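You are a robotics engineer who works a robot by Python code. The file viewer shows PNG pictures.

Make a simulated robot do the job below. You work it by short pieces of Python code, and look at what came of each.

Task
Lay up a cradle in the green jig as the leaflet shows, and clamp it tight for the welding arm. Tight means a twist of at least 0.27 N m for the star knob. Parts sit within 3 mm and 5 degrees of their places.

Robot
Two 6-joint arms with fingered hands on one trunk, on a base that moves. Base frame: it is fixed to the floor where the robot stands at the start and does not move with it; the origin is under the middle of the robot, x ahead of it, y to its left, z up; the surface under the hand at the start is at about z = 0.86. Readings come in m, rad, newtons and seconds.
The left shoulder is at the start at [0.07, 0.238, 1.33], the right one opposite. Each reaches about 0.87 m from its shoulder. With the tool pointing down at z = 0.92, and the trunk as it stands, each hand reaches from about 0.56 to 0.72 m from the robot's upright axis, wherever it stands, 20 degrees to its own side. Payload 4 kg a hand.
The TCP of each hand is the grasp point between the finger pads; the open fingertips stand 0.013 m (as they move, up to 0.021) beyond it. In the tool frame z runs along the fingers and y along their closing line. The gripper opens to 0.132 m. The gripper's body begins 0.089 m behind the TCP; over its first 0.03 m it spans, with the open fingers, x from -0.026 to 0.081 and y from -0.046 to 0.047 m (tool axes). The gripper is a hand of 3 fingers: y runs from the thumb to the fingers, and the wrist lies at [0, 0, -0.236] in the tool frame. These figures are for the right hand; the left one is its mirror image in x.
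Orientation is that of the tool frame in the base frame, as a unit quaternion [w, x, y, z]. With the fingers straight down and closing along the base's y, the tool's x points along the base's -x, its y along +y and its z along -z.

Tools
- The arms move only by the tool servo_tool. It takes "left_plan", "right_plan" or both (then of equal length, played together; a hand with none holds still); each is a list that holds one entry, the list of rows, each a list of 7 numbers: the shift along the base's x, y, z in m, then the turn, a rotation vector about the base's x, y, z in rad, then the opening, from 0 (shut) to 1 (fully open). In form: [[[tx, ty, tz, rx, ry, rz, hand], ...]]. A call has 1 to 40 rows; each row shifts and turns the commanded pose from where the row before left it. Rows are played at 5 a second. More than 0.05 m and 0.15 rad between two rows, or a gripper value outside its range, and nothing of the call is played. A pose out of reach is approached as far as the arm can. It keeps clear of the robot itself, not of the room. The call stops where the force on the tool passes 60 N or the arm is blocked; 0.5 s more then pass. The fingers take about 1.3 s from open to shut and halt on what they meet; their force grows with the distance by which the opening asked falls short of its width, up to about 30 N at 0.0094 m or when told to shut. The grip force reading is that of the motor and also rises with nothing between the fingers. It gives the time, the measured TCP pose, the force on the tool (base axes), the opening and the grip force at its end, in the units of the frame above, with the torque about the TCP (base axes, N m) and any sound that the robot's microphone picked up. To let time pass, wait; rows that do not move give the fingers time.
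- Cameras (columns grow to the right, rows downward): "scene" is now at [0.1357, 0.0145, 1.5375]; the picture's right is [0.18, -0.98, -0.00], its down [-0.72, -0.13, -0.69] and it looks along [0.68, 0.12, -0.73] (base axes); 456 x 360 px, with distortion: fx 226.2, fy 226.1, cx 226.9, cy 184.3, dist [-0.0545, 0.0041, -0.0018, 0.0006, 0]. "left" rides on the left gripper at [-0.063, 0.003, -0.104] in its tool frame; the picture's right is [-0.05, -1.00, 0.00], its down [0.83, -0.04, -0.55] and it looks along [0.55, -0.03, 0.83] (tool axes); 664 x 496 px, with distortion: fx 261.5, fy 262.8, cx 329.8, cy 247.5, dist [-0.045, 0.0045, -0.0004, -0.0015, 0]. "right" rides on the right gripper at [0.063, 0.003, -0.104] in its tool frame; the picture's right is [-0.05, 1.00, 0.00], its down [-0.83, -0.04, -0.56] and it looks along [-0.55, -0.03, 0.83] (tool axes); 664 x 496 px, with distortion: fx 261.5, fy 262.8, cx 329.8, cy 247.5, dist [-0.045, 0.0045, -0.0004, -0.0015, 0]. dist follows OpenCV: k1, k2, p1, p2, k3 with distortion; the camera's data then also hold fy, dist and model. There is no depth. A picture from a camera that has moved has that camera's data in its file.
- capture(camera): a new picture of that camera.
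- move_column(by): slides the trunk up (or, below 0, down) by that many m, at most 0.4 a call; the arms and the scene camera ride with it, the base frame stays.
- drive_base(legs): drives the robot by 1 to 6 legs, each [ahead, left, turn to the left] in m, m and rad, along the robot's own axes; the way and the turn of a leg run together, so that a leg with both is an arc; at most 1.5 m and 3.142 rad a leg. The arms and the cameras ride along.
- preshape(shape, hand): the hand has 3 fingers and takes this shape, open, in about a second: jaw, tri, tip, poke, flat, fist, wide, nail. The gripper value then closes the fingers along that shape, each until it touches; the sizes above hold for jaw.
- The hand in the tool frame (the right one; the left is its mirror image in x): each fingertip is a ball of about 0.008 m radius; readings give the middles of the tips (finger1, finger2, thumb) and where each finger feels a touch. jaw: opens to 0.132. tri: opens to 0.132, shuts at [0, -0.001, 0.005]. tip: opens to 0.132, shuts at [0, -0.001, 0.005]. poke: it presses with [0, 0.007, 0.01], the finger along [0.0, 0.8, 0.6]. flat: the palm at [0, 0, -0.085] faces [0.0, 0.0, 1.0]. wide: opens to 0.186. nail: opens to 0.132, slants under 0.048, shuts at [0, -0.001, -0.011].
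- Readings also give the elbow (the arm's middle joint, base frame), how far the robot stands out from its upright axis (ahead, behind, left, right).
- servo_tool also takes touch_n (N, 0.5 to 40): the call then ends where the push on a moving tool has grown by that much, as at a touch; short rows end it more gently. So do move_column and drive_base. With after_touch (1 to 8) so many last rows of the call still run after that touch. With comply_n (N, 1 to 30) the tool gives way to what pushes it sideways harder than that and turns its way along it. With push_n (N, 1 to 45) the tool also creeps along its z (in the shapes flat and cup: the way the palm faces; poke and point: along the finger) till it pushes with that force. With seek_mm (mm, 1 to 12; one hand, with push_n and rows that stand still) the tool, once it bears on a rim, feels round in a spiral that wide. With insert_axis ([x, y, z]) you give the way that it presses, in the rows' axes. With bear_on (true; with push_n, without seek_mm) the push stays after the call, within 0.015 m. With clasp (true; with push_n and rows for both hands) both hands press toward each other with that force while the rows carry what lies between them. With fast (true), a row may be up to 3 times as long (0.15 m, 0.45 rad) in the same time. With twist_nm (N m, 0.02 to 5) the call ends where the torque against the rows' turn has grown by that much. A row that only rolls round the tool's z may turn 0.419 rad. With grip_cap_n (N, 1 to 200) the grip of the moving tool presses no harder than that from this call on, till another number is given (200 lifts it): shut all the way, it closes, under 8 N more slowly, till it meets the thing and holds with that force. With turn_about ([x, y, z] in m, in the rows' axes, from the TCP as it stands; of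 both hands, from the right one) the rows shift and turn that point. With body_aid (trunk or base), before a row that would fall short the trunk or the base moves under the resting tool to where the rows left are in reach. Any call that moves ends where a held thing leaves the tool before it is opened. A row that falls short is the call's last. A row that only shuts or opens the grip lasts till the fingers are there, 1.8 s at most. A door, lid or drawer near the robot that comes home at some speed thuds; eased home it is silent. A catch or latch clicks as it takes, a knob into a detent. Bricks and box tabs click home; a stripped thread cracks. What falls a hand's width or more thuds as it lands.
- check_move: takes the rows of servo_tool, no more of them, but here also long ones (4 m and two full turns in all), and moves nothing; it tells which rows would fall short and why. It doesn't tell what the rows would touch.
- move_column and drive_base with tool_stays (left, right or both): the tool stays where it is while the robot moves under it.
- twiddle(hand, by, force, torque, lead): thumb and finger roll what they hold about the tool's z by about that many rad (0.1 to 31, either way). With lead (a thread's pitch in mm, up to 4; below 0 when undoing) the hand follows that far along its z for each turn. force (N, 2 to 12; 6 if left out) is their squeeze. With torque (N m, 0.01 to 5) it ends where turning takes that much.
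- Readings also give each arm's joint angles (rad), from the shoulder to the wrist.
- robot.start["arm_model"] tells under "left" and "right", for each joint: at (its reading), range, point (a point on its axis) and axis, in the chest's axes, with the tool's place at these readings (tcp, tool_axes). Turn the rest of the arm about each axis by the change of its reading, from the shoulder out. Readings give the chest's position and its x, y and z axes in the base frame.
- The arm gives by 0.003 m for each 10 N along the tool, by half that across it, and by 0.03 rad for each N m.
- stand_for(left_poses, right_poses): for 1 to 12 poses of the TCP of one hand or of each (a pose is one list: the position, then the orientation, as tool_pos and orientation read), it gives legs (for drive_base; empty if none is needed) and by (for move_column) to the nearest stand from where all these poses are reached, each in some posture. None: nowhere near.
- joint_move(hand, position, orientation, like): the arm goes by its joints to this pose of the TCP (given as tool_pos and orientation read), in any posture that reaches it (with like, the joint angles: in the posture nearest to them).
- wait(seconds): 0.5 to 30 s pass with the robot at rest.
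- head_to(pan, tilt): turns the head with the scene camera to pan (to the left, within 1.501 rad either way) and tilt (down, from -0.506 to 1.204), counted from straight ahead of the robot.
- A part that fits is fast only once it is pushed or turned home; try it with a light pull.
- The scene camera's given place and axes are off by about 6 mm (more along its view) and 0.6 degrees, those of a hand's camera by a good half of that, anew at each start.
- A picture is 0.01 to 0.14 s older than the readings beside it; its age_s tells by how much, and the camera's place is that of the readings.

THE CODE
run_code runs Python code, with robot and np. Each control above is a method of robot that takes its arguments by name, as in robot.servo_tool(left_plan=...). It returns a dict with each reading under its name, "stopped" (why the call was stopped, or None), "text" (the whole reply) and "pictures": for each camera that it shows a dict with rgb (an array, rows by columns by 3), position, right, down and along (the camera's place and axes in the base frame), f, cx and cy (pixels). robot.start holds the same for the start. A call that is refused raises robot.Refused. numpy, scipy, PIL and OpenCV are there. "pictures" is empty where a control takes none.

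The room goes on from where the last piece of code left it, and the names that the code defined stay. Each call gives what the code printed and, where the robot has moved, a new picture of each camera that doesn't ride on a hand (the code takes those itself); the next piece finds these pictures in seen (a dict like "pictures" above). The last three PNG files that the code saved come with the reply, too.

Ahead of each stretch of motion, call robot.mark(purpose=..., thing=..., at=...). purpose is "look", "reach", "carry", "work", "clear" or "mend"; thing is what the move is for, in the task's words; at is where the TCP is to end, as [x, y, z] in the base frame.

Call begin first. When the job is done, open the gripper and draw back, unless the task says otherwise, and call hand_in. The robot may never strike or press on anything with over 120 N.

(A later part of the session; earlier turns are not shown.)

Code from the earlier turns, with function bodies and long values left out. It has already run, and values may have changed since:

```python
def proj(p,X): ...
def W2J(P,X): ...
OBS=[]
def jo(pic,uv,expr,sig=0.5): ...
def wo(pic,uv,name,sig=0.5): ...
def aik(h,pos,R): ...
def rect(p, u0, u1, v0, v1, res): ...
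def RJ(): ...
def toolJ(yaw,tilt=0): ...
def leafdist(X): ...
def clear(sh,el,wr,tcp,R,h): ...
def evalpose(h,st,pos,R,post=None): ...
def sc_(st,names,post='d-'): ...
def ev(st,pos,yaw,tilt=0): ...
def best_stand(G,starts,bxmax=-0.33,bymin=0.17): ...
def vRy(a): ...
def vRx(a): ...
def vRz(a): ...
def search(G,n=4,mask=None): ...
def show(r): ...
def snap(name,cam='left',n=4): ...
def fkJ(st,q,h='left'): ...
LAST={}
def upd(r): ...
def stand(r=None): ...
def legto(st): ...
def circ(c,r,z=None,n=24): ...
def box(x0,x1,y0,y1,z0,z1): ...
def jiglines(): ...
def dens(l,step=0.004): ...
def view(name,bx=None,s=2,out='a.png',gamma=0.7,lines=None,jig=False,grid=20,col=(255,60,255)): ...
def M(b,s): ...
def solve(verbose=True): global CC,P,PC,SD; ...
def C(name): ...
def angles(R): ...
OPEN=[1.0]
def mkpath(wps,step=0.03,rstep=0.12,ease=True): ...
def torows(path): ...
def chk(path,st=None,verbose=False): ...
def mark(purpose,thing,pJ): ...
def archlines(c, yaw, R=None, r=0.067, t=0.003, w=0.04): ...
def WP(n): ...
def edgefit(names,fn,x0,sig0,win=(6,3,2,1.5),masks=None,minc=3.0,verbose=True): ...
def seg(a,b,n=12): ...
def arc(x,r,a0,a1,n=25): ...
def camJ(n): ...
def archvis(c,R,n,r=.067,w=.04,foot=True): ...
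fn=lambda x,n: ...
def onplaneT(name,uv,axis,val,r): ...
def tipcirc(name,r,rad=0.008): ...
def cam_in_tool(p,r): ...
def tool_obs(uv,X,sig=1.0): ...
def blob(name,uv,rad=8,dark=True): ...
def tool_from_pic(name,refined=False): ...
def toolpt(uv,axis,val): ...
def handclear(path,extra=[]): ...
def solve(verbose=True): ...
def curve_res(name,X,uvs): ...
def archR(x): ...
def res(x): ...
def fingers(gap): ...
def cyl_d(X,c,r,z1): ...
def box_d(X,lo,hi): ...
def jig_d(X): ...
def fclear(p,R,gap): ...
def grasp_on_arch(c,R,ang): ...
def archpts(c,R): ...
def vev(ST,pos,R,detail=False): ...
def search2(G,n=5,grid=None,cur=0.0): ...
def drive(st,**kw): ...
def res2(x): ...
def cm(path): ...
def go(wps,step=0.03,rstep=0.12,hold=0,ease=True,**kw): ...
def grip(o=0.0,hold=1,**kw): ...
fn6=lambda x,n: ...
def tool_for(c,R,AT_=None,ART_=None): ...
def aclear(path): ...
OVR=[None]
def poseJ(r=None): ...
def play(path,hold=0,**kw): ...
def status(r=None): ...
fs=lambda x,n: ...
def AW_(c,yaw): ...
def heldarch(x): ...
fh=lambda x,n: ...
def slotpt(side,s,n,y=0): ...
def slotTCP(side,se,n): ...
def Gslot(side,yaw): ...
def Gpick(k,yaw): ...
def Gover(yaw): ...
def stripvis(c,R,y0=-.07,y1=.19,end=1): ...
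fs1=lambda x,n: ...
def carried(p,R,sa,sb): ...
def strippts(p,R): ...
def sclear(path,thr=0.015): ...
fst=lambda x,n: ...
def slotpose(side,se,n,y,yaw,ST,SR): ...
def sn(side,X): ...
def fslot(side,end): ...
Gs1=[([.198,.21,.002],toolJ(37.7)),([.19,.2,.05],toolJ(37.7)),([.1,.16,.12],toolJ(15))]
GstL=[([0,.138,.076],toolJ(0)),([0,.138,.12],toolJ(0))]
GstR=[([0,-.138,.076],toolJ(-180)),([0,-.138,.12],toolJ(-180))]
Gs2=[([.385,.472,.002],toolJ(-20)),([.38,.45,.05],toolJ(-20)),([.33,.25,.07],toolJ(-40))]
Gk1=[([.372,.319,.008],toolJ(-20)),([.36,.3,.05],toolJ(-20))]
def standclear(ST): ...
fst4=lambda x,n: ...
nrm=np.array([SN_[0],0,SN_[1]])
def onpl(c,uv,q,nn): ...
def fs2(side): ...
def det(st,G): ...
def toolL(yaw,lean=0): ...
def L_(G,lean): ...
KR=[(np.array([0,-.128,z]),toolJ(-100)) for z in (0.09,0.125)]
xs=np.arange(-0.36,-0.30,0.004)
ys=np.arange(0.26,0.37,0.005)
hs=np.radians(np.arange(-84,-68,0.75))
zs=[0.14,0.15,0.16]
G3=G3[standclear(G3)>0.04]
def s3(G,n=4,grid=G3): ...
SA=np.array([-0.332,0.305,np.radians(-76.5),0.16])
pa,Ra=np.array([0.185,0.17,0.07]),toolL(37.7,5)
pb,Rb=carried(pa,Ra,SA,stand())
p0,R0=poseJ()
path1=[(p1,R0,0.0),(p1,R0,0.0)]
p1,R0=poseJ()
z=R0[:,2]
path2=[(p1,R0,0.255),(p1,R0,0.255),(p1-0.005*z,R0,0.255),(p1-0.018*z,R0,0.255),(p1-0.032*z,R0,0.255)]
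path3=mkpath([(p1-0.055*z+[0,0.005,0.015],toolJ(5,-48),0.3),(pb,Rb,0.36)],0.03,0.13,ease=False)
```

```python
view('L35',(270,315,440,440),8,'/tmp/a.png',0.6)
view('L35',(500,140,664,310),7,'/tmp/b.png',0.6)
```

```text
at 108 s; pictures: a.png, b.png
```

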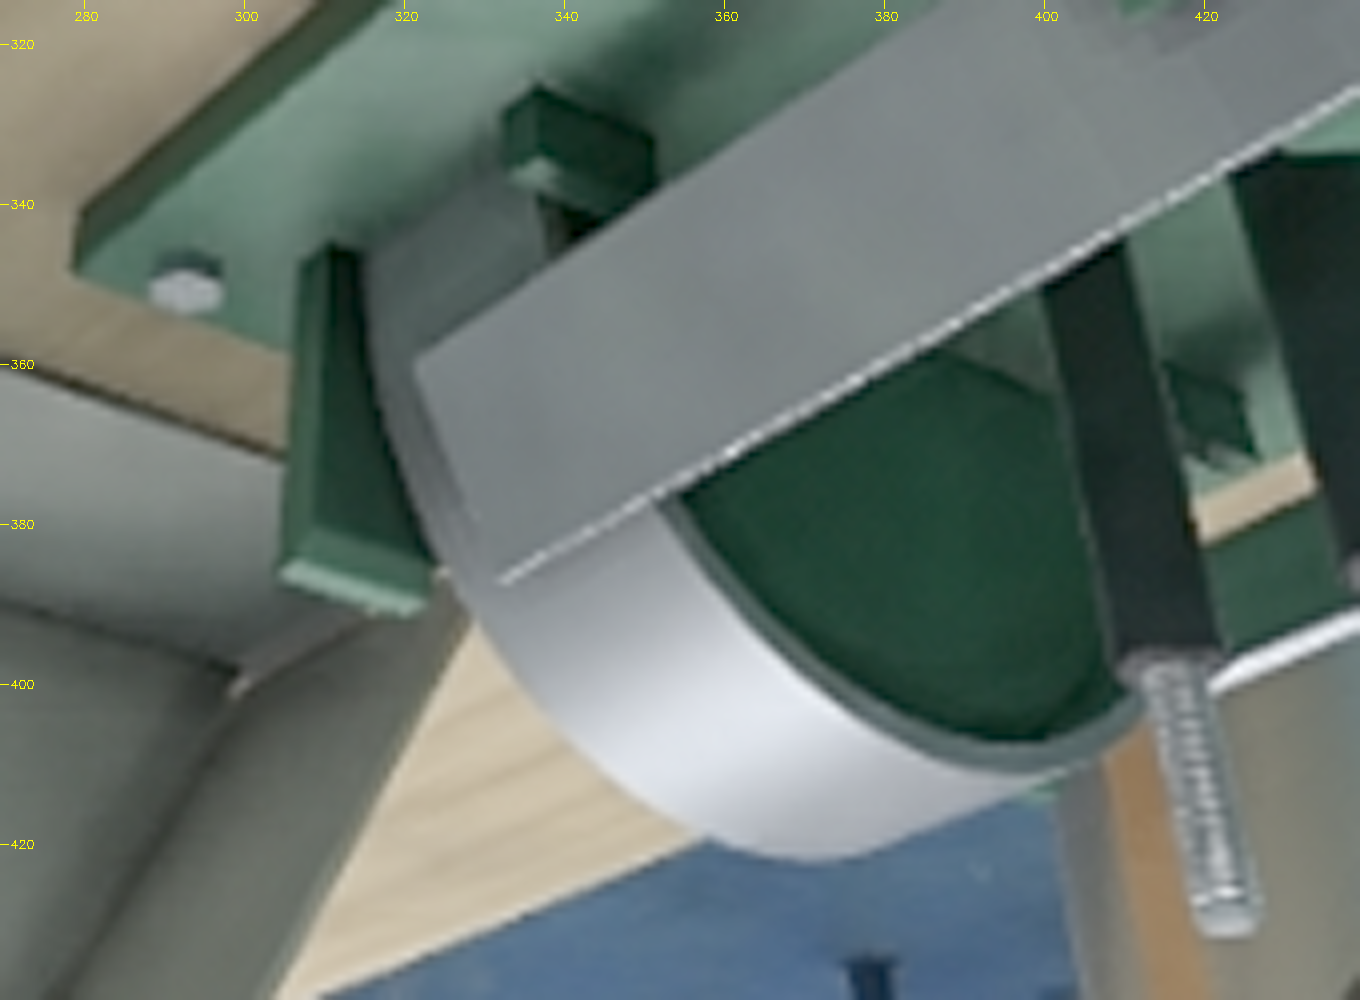

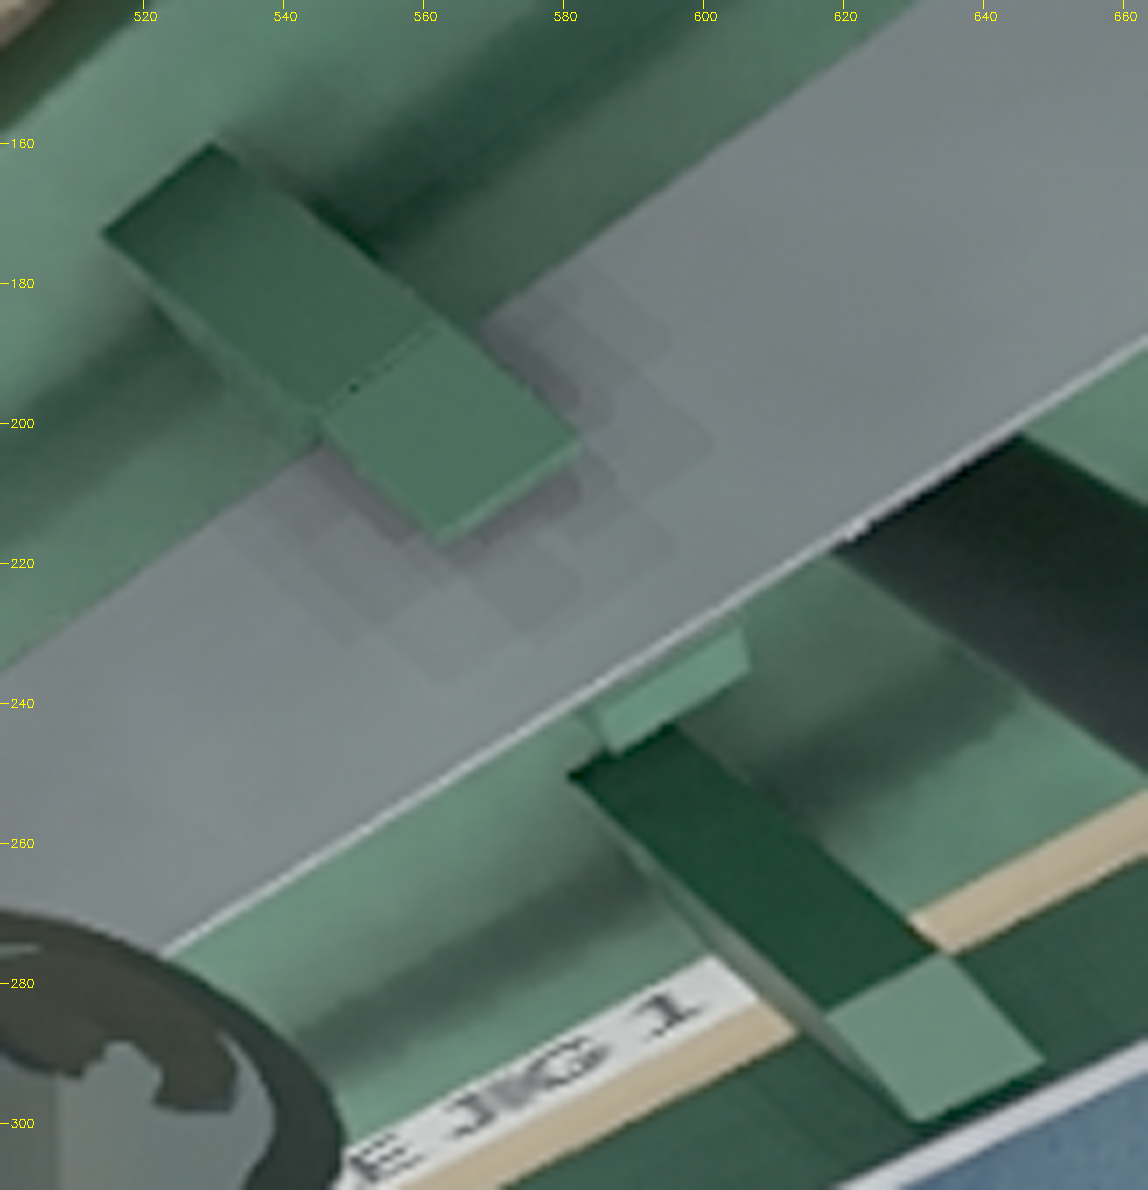

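```python
n='L35'; m=M((270,315),8)
jo(n,m(70,270),'px,py,0',0.6); jo(n,m(186,293),'bx,by,bz',0.5); jo(n,m(540,86),'x1,i0,0',0.6); jo(n,m(276,577),'x1,o1,oh',0.7); jo(n,m(1229,920),'0,sy,sz',0.6)
e1,e2=m(412,363),m(497,578)
m=M((500,140),7)
jo(n,m(213,142),'qx1,-qy-qt,0',0.6); jo(n,m(100,233),'qx1,-qy+qt,0',0.6); jo(n,m(566,775),'-qx0,-qy+qt,0',0.7); jo(n,m(1046,1060),'-qx2,-qy-qt,qz2',0.7); jo(n,m(920,1122),'-qx2,-qy+qt,qz2',0.7)
jo(n,m(752,667),'qx0,-qy-qt,qz0',0.7); jo(n,m(618,757),'qx0,-qy+qt,qz0',0.7)
solve(False)
def resid(n):
    print([(o[4],np.round(proj(C(n),eval(o[2],globals(),P))[0]-o[1],1).tolist()) for o in OBS if o[0]==n]); p,R=tool_from_pic(n,True); print(n,np.round(p*1000,1),angles(R))
resid(n)
for nn in (0.003,0.004,0.005): print(nn,[np.round(onpl(C(n),uv,slotpt(1,0,nn),nrm)*1000,1) for uv in (e1,e2)])
x=edgefit([n],fs2(1),[0,0.004],[0.002,0.002],win=(3,2,1.5))
```

```text
[('px,py,0', [0.2, 1.2]), ('bx,by,bz', [0.0, -0.5]), ('x1,i0,0', [-0.4, -0.0]), ('x1,o1,oh', [0.1, -0.5]), ('0,sy,sz', [0.1, 0.2]), ('qx1,-qy-qt,0', [0.0, 0.1]), ('qx1,-qy+qt,0', [0.4, 0.1]), ('-qx0,-qy+qt,0', [0.2, 0.1]), ('-qx2,-qy-qt,qz2', [-0.4, 0.2]), ('-qx2,-qy+qt,qz2', [0.5, -0.3]), ('qx0,-qy-qt,qz0', [-0.5, 0.5]), ('qx0,-qy+qt,qz0', [-0.1, -1.1])]
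L35 [182.8  20.6  67.9] [33.73 -3.06  4.49]
0.003 [array([ 68.2, 191.5,  23. ]), array([ 53. , 192.2,  47.8])]
0.004 [array([ 69. , 190.4,  23.7]), array([ 53.9, 191.1,  48.3])]
0.005 [array([ 69.7, 189.3,  24.3]), array([ 54.7, 190. ,  48.9])]
fit [0.0003 0.0034] ± [0.     0.0004] n [150] med res px 0.13
at 108 s; pictures: none, as the robot has not moved
```

```python
print(legto(SA),standclear(SA))
mark('reach','orange strap',pa)
r=drive(SA)
snap('L36'); view('L36',None,2,'/tmp/a.png',0.8,jig=True)
```

```text
[-0.11563992785907315, 0.01593372467746159, 0.07123988756598143] [0.0456]
t 109.6 stop None | J [185.8 177.4  68.7] ang [37.88 -3.37  4.23] | F_J [-0.2 -0.2 -0.1] T_J [-0.03 -0.01  0.02] | gap 0.0471 grip 0.0 | dz 0.16 {}
stand [-0.3321  0.3096 -1.3347  0.1601] -76.47012855232457
at 110 s; pictures: scene, a.png
```

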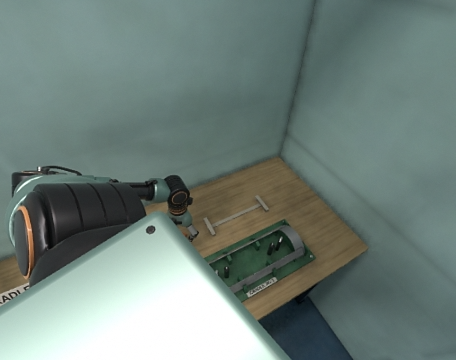

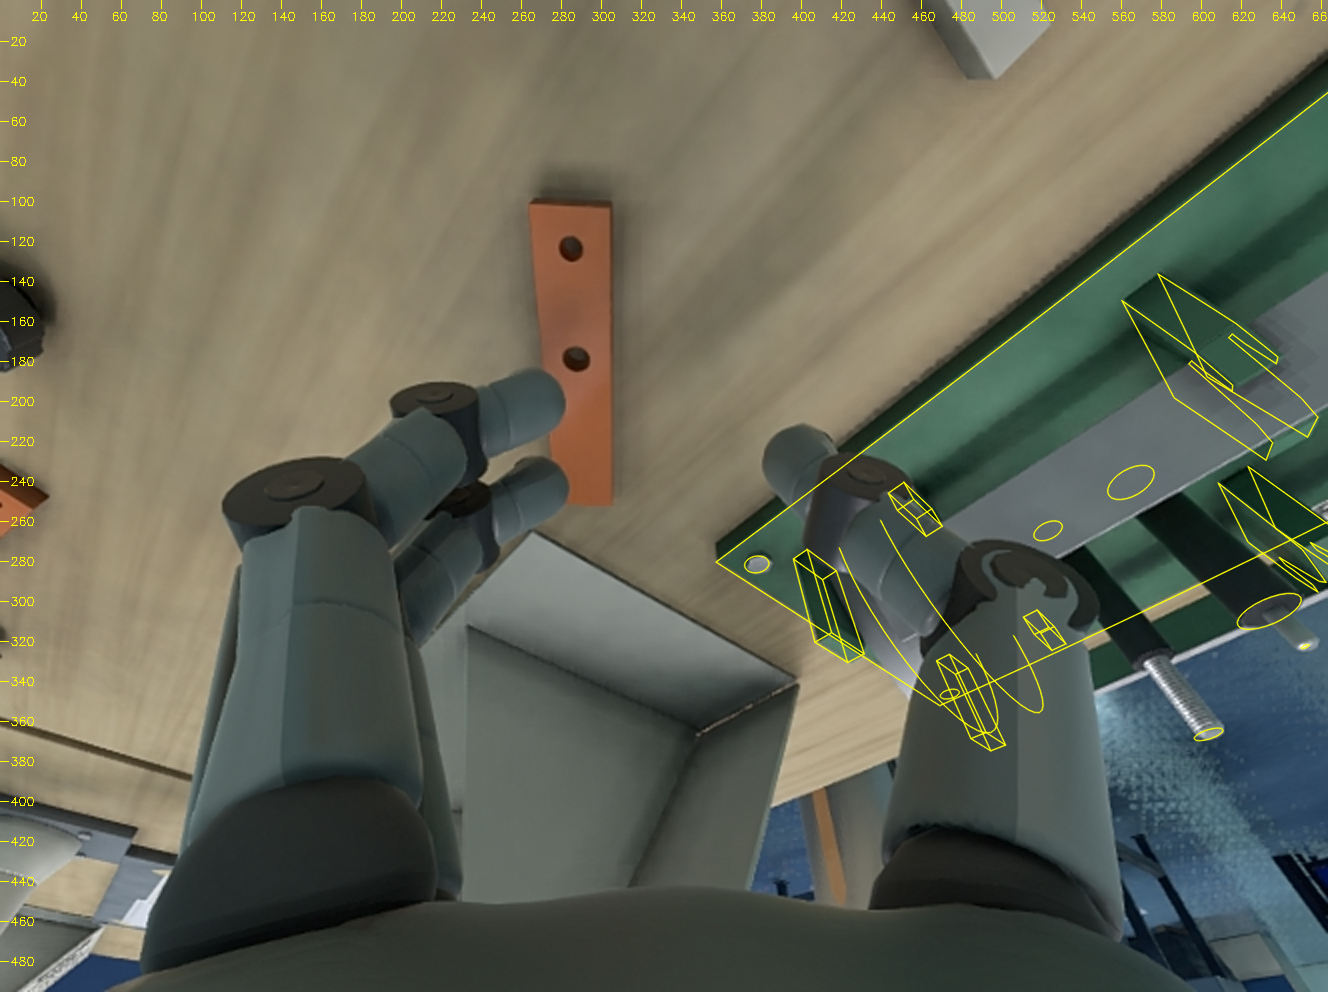

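```python
view('L36',(250,90,330,265),7,'/tmp/a.png',0.7)
view('L36',(545,125,664,380),5,'/tmp/b.png',0.7)
view('L36',(250,255,450,345),6,'/tmp/c.png',0.7)
```

```text
at 110 s; pictures: a.png, b.png, c.png
```

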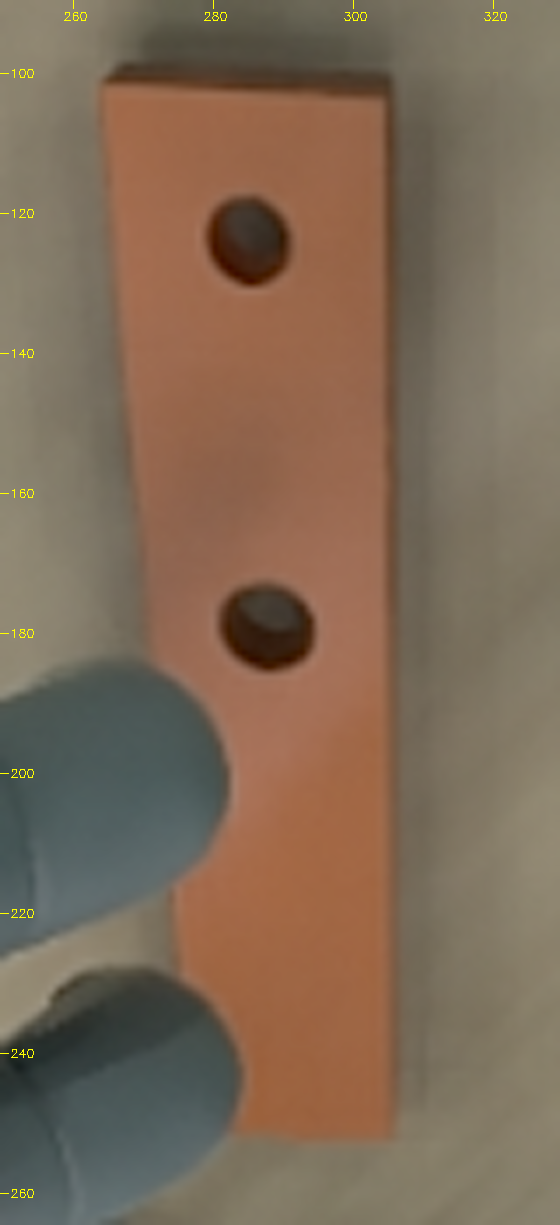

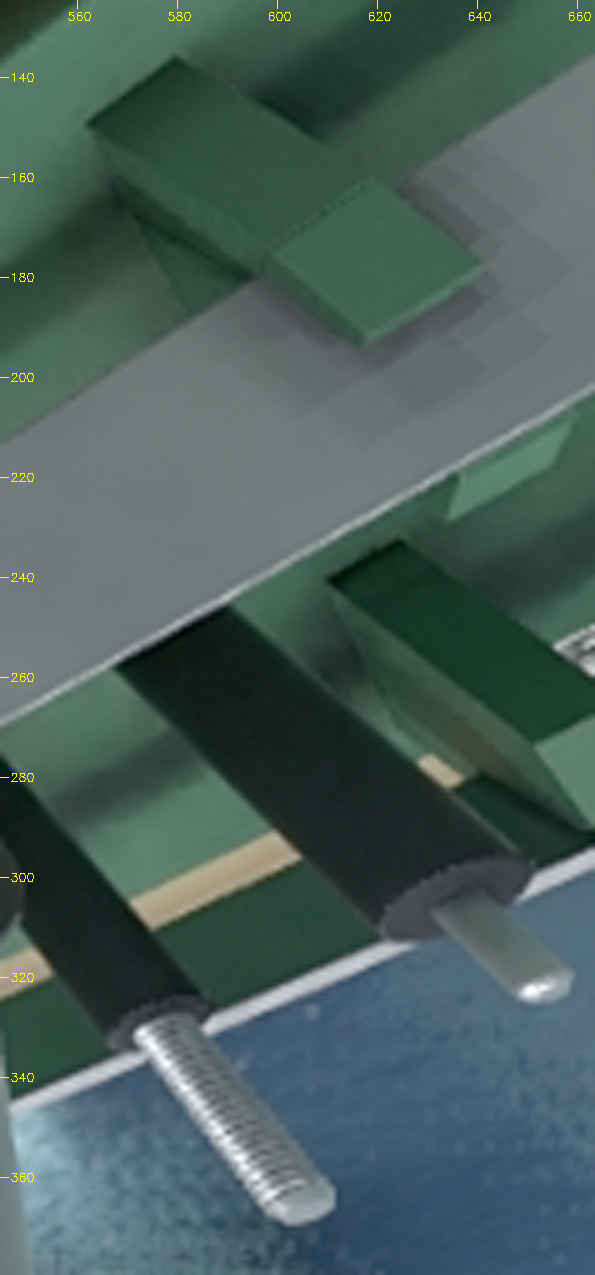

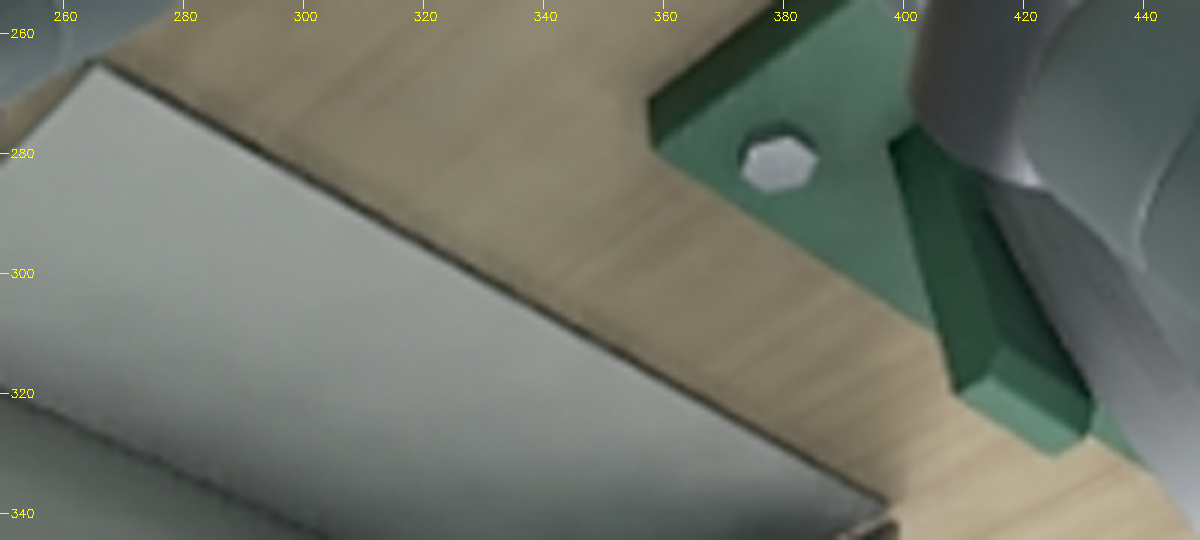

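```python
n='L36'; m=M((545,125),5)
jo(n,m(177,56),'qx1,qy-qt,0',0.6); jo(n,m(87,123),'qx1,qy+qt,0',0.6); jo(n,m(326,580),'-qx0,qy+qt,0',0.7); jo(n,m(403,538),'-qx0,qy-qt,0',0.7)
jo(n,m(302,1203),'0,sy,sz',0.7); jo(n,m(456,897),'0,ny,hz',0.8)
m=M((250,255),6)
jo(n,m(652,148),'px,py,0',0.8); jo(n,m(780,164),'bx,by,bz',0.5); jo(n,m(888,146),'x1,o1,0',0.7); jo(n,m(953,395),'x1,o1,oh',0.7); jo(n,m(1053,458),'x0,o1,oh',0.7)
m=M((250,90),7)
wo(n,m(248.5,240.5),'h2',0.3); wo(n,m(267.5,626.5),'h1',0.3)
solve(False); resid(n); print(WP('h1'),WP('h2'))
def strap_lines(c,yaw,dims):
    # c: top-face centre of the stud hole; u toward toe
    a,b,w,r1,r2,d=dims; u=np.array([np.cos(yaw),np.sin(yaw),0]); v=np.array([-u[1],u[0],0]); c=np.array(c)
    return [seg(c-(a-.003)*u+s*w/2*v,c+(b-.003)*u+s*w/2*v,40) for s in (-1,1)]+[seg(c+e*u-(w/2-.002)*v,c+e*u+(w/2-.002)*v,12) for e in (-a,b)]+[circ(c,r1),circ(c-d*u,r2)]
zt=WP('h1')[2]
def fstrap(x,n): return strap_lines([x[0],x[1],zt],x[2],x[3:9])
h1=WP('h1')
xs1=edgefit([n],fstrap,[h1[0],h1[1],np.radians(127.7),.05,.068,.025,.005,.004,.036],[.002,.002,.03,.004,.005,.002,.001,.001,.001],win=(5,3,1.5,1),masks={n:[(250,182,284,262)]})
view(n,(250,90,330,265),7,'/tmp/a.png',0.7,lines=fstrap(xs1,n)); print(np.degrees(xs1[2]))
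```

```text
[('qx1,qy-qt,0', [0.0, 0.2]), ('qx1,qy+qt,0', [-0.0, 0.2]), ('-qx0,qy+qt,0', [0.1, -0.1]), ('-qx0,qy-qt,0', [-0.4, -0.0]), ('0,sy,sz', [0.4, 0.5]), ('0,ny,hz', [-0.3, 0.6]), ('px,py,0', [0.8, 0.9]), ('bx,by,bz', [-0.1, -0.4]), ('x1,o1,0', [0.1, -0.3]), ('x1,o1,oh', [0.3, -0.2]), ('x0,o1,oh', [-0.1, -0.6]), ('h2', [-0.1, -0.0]), ('h1', [-0.1, 0.0])]
L36 [186.4 177.1  69. ] [37.74 -3.23  4.16]
[ 0.2049  0.2018 -0.0024] [ 0.2269  0.1735 -0.0026]
fit [0.2048 0.2019 2.2304 0.0479 0.0659 0.0235 0.0047 0.0036 0.036 ] ± [0.0001 0.0001 0.0016 0.0001 0.0002 0.0001 0.0001 0.0001 0.0001] n [127] med res px 0.16
127.7912843471536
at 110 s; pictures: a.png
```

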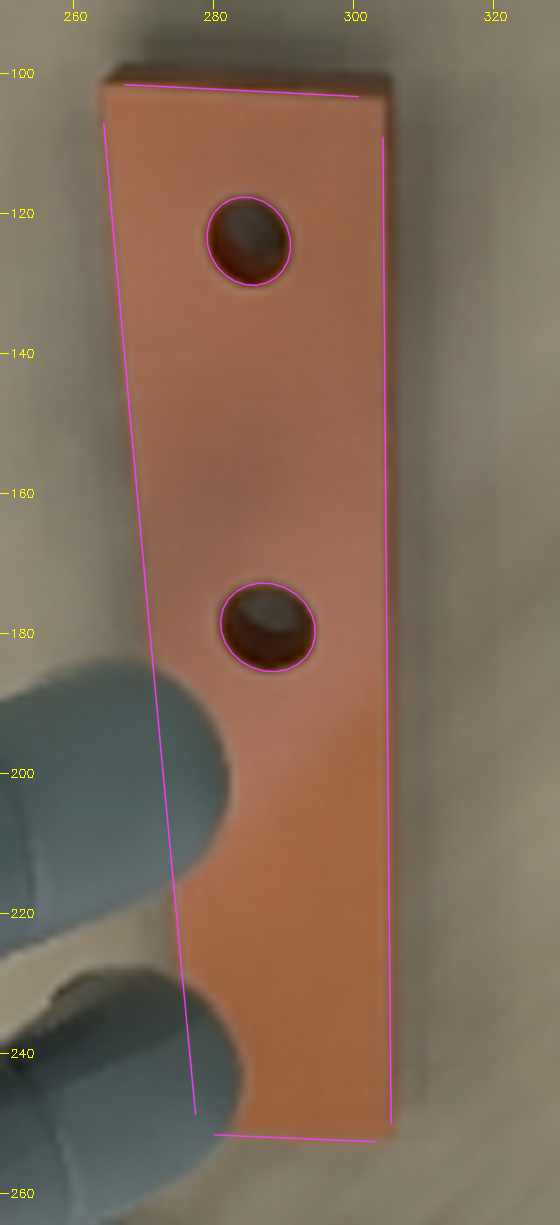

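```python
SD=xs1[3:9].copy()
u=np.array([np.cos(xs1[2]),np.sin(xs1[2]),0]); yaw1=np.degrees(xs1[2])-90
g=np.array([xs1[0],xs1[1],0])+0.0097*u; Rg=toolL(yaw1,2)
OVR[0]=tool_from_pic('L36',True)
path=mkpath([(g+[-0.001,-0.003,0.03],Rg,0.3),(g+[0,0,0.006],Rg,0.28)],0.02,0.1)
chk(path,verbose=True); handclear(path); print(cm(path)); print(LAST['left_fingertips'])
mark('reach','orange strap',g+[0,0,0.001])
r=play(path); print(r['left_fingertips'], W2J(P,r['left_elbow']))
snap('L37'); view('L37',None,2,'/tmp/a.png',0.8,jig=True,lines=fstrap(xs1,n))
```

```text
[0.188 0.181 0.064] 0.23 0.067 [-0.62  1.04 -0.    1.77  0.98 -1.13  2.17]
[0.191 0.189 0.053] 0.23 0.057 [-0.64  1.02 -0.    1.75  0.97 -1.09  2.15]
[0.195 0.199 0.04 ] 0.18 0.045 [-0.66  1.   -0.    1.72  0.94 -1.04  2.13]
[0.198 0.207 0.026] 0.13 0.033 [-0.66  0.96 -0.    1.68  0.91 -1.01  2.09]
[0.199 0.209 0.013] 0.09 0.022 [-0.62  0.9  -0.    1.64  0.88 -1.02  2.05]
[0.199 0.21  0.006] 0.07 0.018 [-0.61  0.87 -0.    1.61  0.87 -1.02  2.02]
rows 6 min margin 0.07 at 5 min clearance 0.018 max dq 0.06
hand-leaflet clearance 0.04 at 4
True
[[-0.0128, 0.0303, 0.0056], [0.0126, 0.0306, 0.0055], [-0.0002, -0.0318, 0.0035]]
t 111.8 stop None | J [198.5 208.    4.6] ang [37.87 -1.38  2.05] | F_J [-0.1 -0.7  0.4] T_J [-0.05  0.02 -0.01] | gap 0.0369 grip 0.0 | dz 0.16 {}
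[[-0.012, 0.0254, 0.0042], [0.0121, 0.0258, 0.0047], [0.0004, -0.028, 0.0033]] [0.1322 0.4452 0.4336]
at 112 s; pictures: scene, a.png
```

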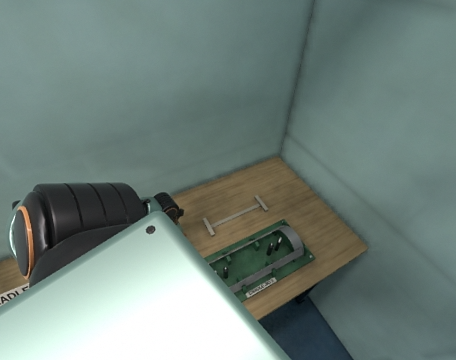

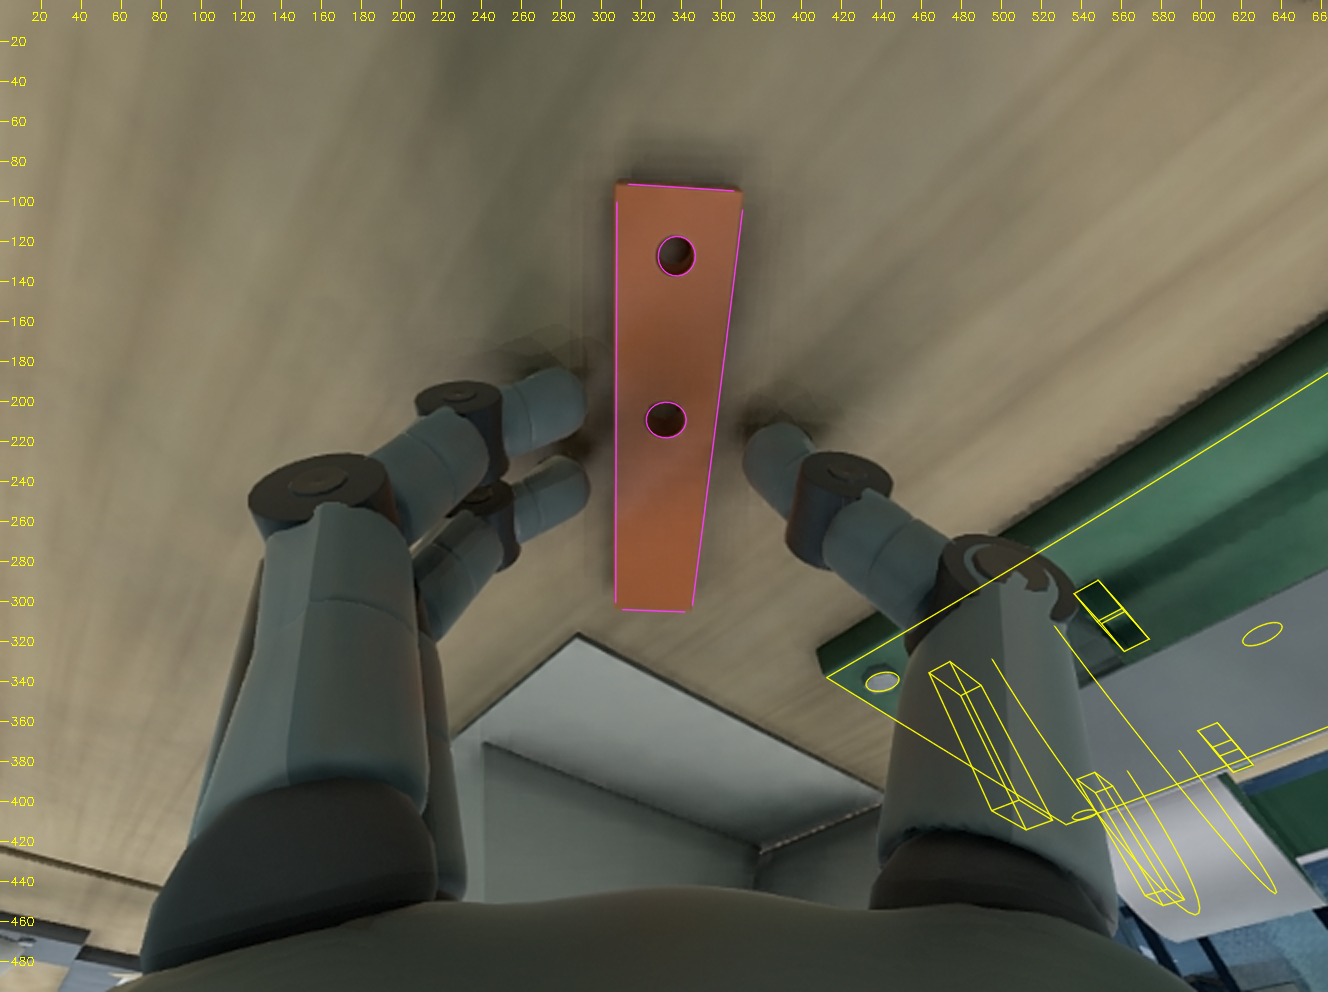

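```python
p,R=poseJ()
mark('reach','orange strap',g+[0,0,0.001])
path=[(g+[0,0,z],R,0.28) for z in (0.0025,0.0012,0.0,-0.001)]
r=play(path,touch_n=2.5)
snap('L38')
```

```text
t 113.0 stop stopped in row 3 (left hand): the force on the tool changed by as much as was asked; the commanded pose now lies on the row's line, as far along as the tool got | J [198.8 209.6   2.5] ang [37.87 -1.38  2.05] | F_J [-0.8  0.2  0.8] T_J [0.02 0.02 0.01] | gap 0.0372 grip 0.0 | dz 0.16 {}
at 113 s; pictures: scene
```

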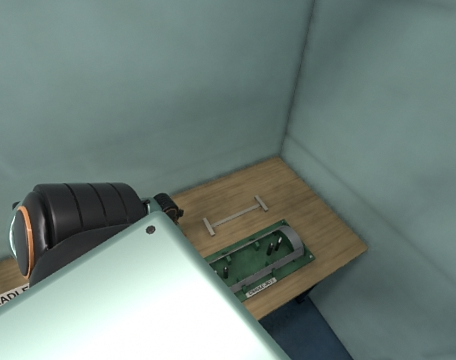

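```python
p,R=poseJ()
r=play([(p+[0,0,-0.0008],R,0.28),(p+[0,0,-0.0008],R,0.0)],hold=2,grip_cap_n=24)
print(r['left_fingertips'])
snap('L39'); view('L39',(200,70,480,330),4,'/tmp/a.png',0.8,lines=fstrap(xs1,n))
```

```text
t 114.8 stop None | J [198.8 209.    1.6] ang [37.87 -1.38  2.05] | F_J [0.8 0.9 1.7] T_J [ 0.04  0.01 -0.03] | gap 0.0198 grip 24.0 | dz 0.16 {'left_touch': [[-0.0121, 0.0124, 0.005], [0.0117, 0.0118, 0.0047], [0.0008, -0.0119, 0.0044]]}
[[-0.012, 0.0164, 0.0052], [0.012, 0.017, 0.0044], [-0.0005, -0.0182, 0.0029]]
at 115 s; pictures: scene, a.png
```

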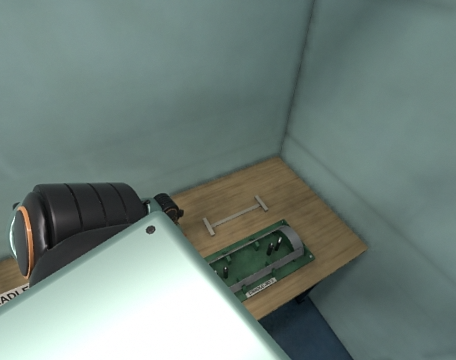

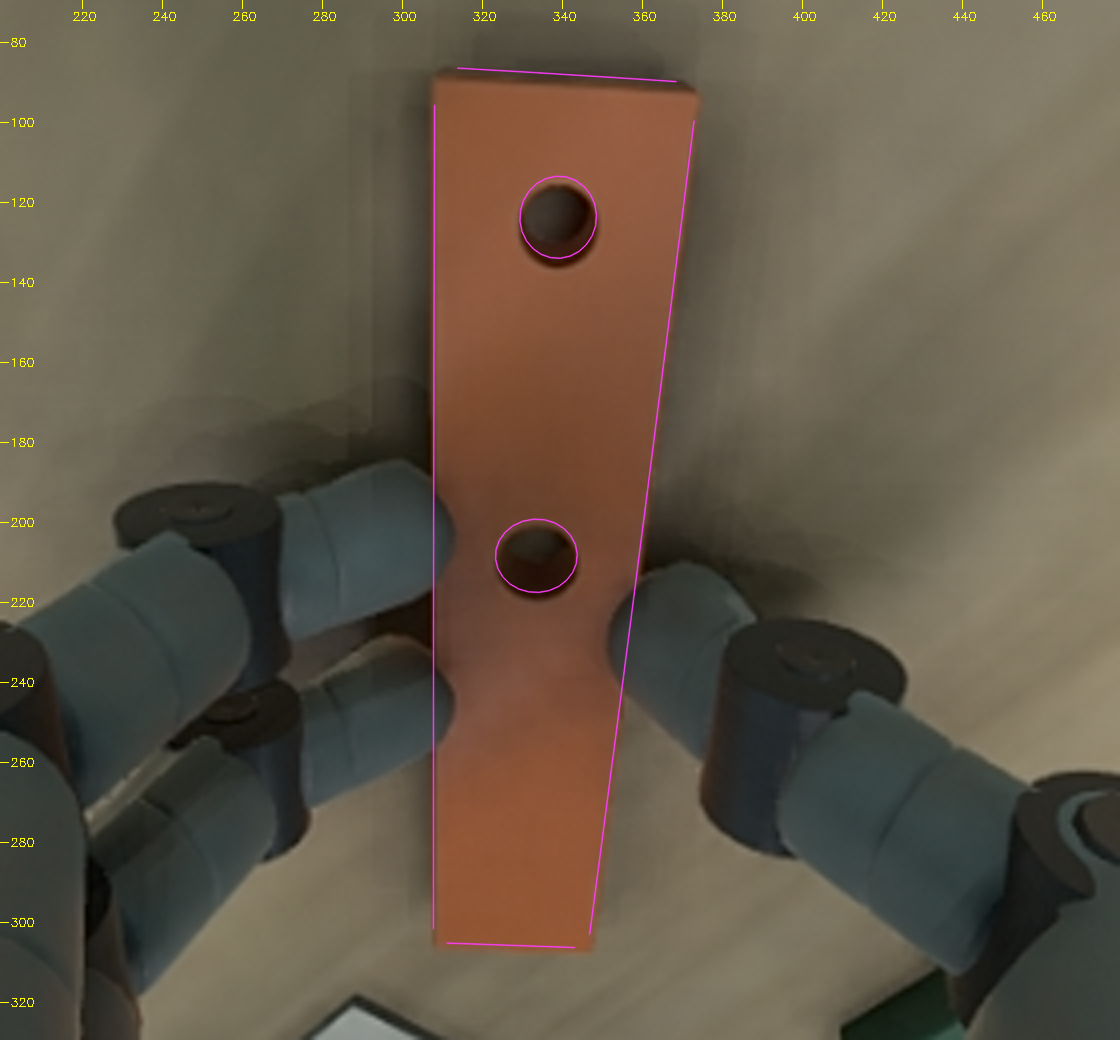

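```python
p,R=poseJ()
Rh=toolL(0,2); ph=np.array([0,P['sy']+0.0097,0.116])
path=mkpath([(p+[0,0,0.012],R,0),(p+[-0.008,-0.012,0.05],toolL(35,2),0),(np.array([0.14,0.165,0.108]),toolL(22,2),0),(np.array([0.07,0.145,0.124]),toolL(8,2),0),(np.array([0.02,0.139,0.122]),toolL(1,2),0),(ph,Rh,0)],0.025,0.1)
path=[(p+[0,0,0.002],R,0)]+path
chk(path,verbose=True); handclear(path); print(cm(path))
mark('carry','orange strap',ph)
r=play(path)
snap('L40'); view('L40',None,2,'/tmp/a.png',0.8,jig=True)
```

```text
[0.199 0.209 0.004] 0.07 0.018 [-0.61  0.87 -0.    1.6   0.87 -1.03  2.01]
[0.199 0.209 0.011] 0.09 0.022 [-0.63  0.9  -0.    1.63  0.89 -1.02  2.04]
[0.196 0.204 0.028] 0.14 0.034 [-0.67  0.97 -0.    1.69  0.92 -1.01  2.09]
[0.191 0.198 0.049] 0.21 0.052 [-0.72  1.06 -0.    1.77  0.95 -0.99  2.15]
[0.179 0.189 0.065] 0.15 0.062 [-0.75  1.12 -0.    1.85  0.95 -1.    2.18]
[0.165 0.18  0.081] 0.11 0.072 [-0.76  1.16 -0.    1.93  0.94 -1.02  2.21]
[0.151 0.172 0.096] 0.07 0.085 [-0.76  1.2  -0.    2.    0.93 -1.05  2.22]
[0.135 0.164 0.109] 0.07 0.095 [-0.74  1.2  -0.    2.06  0.91 -1.11  2.21]
[0.114 0.157 0.114] 0.19 0.091 [-0.69  1.08 -0.    2.11  0.84 -1.23  2.13]
[0.092 0.151 0.119] 0.31 0.087 [-0.64  0.96 -0.    2.16  0.76 -1.36  2.04]
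[0.071 0.145 0.124] 0.31 0.083 [-0.59  0.83 -0.    2.2   0.68 -1.48  1.93]
[0.049 0.142 0.123] 0.28 0.08 [-0.56  0.67 -0.    2.23  0.56 -1.59  1.82]
[0.026 0.14  0.122] 0.26 0.085 [-0.55  0.51 -0.    2.26  0.44 -1.67  1.69]
[0.009 0.138 0.119] 0.25 0.101 [-0.54  0.38 -0.    2.26  0.33 -1.72  1.58]
[0.    0.138 0.116] 0.25 0.11 [-0.54  0.32 -0.    2.26  0.27 -1.73  1.54]
rows 15 min margin 0.07 at 0 min clearance 0.018 max dq 0.16
hand-leaflet clearance 0.042 at 1
True
t 118.5 stop stopped in row 15 (left hand): the held thing left the tool; the commanded pose is now the measured one | J [  1.7 135.7 118.4] ang [ 0.27 -0.05  1.4 ] | F_J [-0.1 -0.2  0.4] T_J [-0.04  0.02  0.  ] | gap 0.0001 grip 9.1 | dz 0.16 {}
at 119 s; pictures: scene, a.png
```

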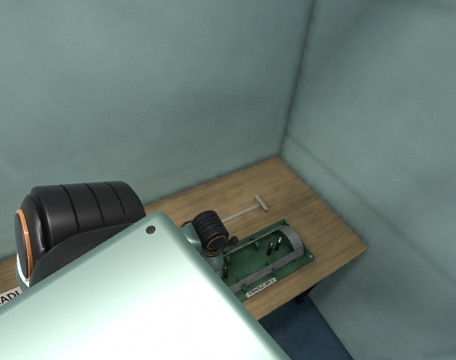

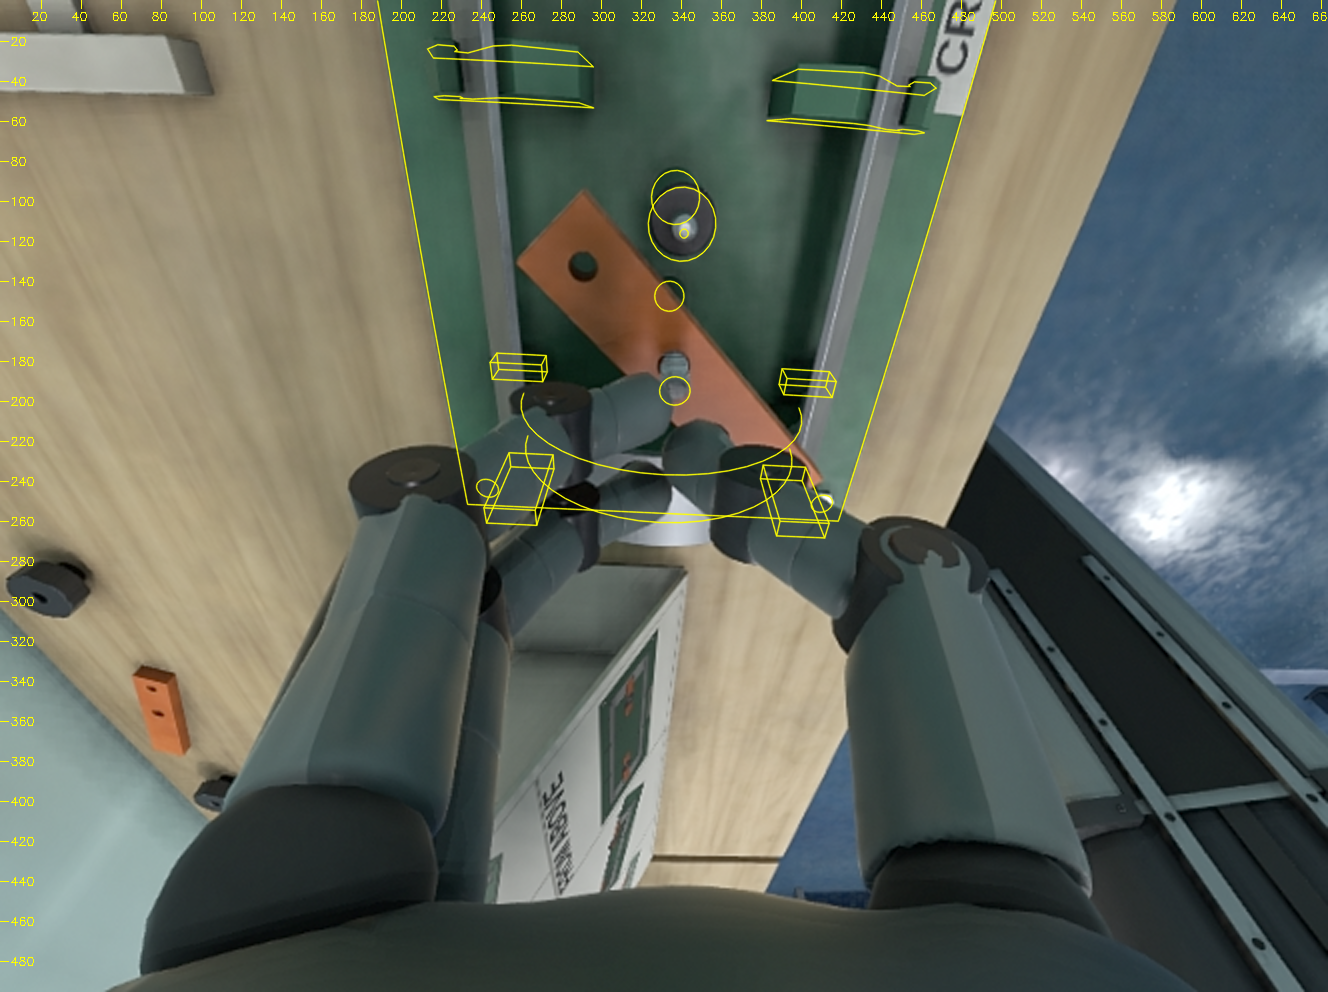

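```python
print(r['text'][:1500])
view('L40',(235,75,435,275),6,'/tmp/a.png',0.7)
snap('S7','scene'); view('S7',(190,200,320,320),8,'/tmp/b.png',0.8)
```

```text
t: 118.5
left_tool_pos: [0.3541, 0.0388, 0.9907]
left_orientation: [-0.01, 0.598, 0.801, 0.007]
left_force: [0.0, -0.2, 0.4]
left_ft_torque: [-0.04, 0.01, 0.0]
left_finger_gap: 0.0001
left_grip_force: 9.1
left_shape: jaw
left_fingertips: [[-0.0124, 0.0074, 0.0048], [0.012, 0.0053, 0.005], [0.0, -0.0077, 0.0044]]
left_joint angles: [-0.55, 0.346, 0.0, 2.278, 0.297, -1.721, 1.562]
left_elbow: [0.2532, 0.3317, 1.2147]
right_tool_pos: [-0.1253, -0.4273, 1.3206]
right_orientation: [-0.001, 0.501, 0.865, 0.001]
right_force: [0.0, -0.6, -0.5]
right_ft_torque: [0.03, -0.01, 0.02]
right_finger_gap: 0.1321
right_grip_force: 0.1
right_shape: jaw
right_fingertips: [[0.0121, 0.0736, 0.0045], [-0.0122, 0.0742, 0.0056], [-0.0005, -0.0753, 0.0034]]
right_joint angles: [-0.216, 2.416, 0.0, 2.101, -0.892, 0.983, 1.986]
right_elbow: [-0.3307, -0.2438, 1.7152]
left joints allow a turn about the tool's z of: [4.538, -1.396]
trunk travel left (down, up): [-0.935, 0.005]
robot x, y, heading: [-0.0094, 0.1091, -1.054]
stands out: [0.464, 0.268, 0.411, 0.527]
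chest position: [-0.0144, 0.1084, 1.4893]
chest axes: [[0.4965, -0.868, -0.0012], [0.868, 0.4965, 0.0], [0.0006, -0.001, 1.0]]
head pan, tilt: [0.852, 0.848]
stopped in row 15 (left hand): the held thing left the tool; the commanded pose is now the measured one
at 119 s; pictures: a.png, b.png
```

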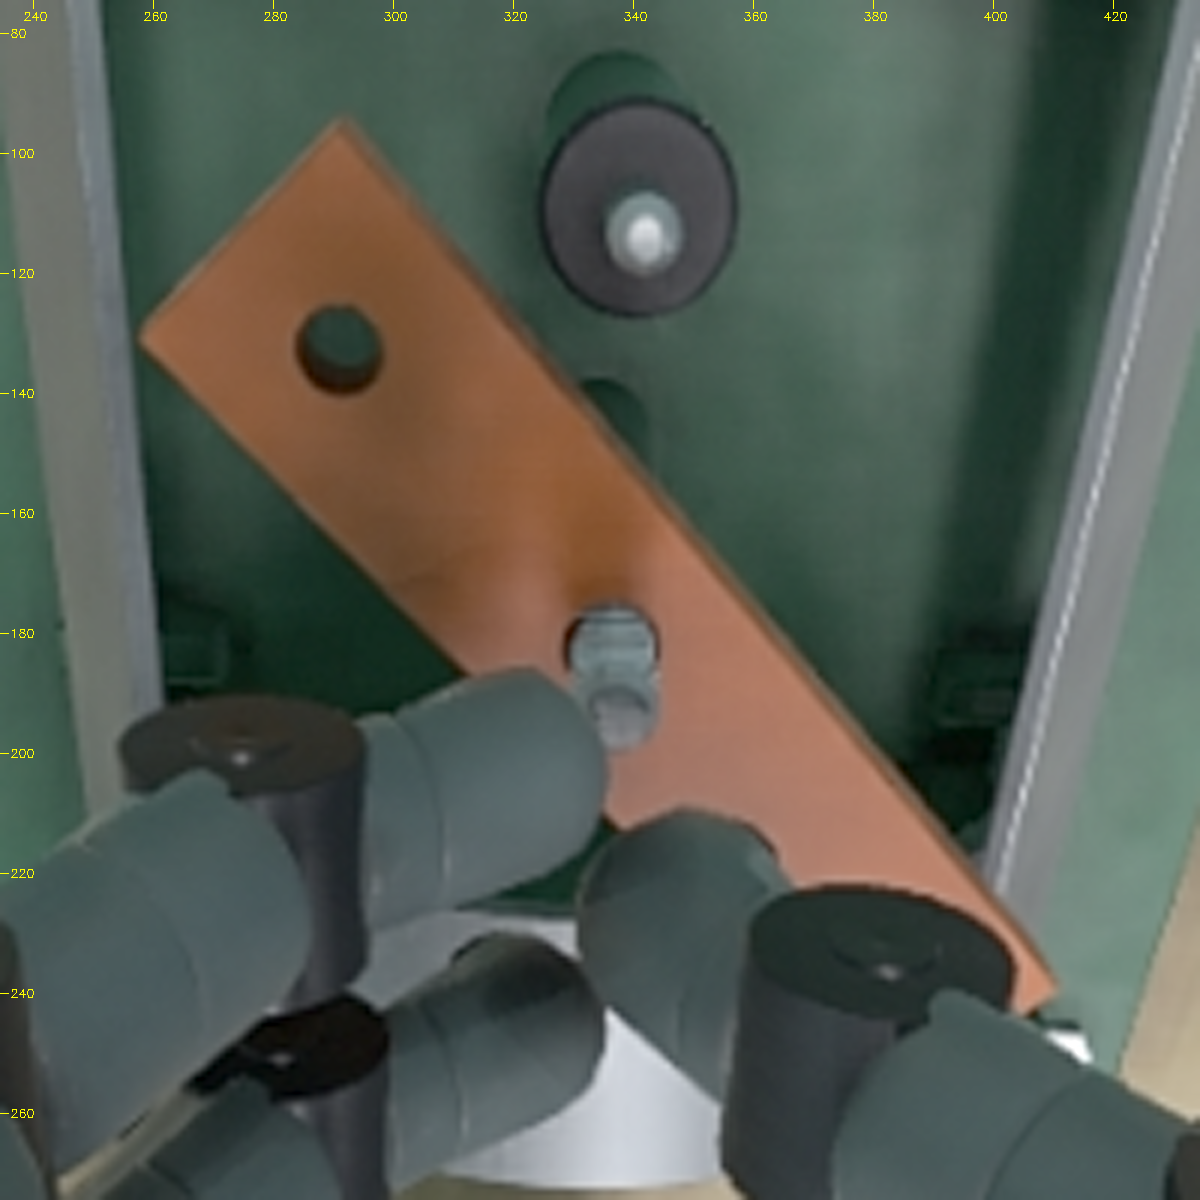

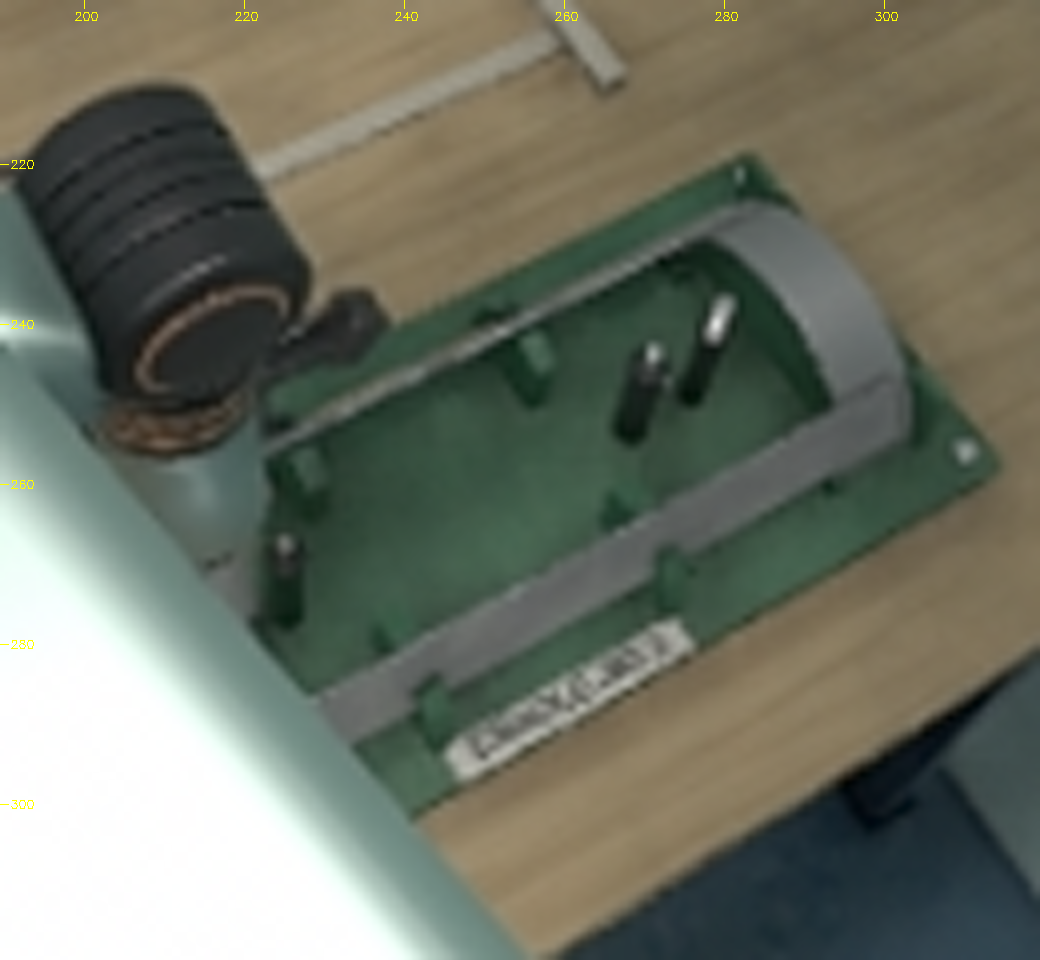

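```python
view('L40',(205,10,305,70),10,'/tmp/a.png',0.7)
view('L40',(375,20,475,80),10,'/tmp/b.png',0.7)
```

```text
at 119 s; pictures: a.png, b.png
```

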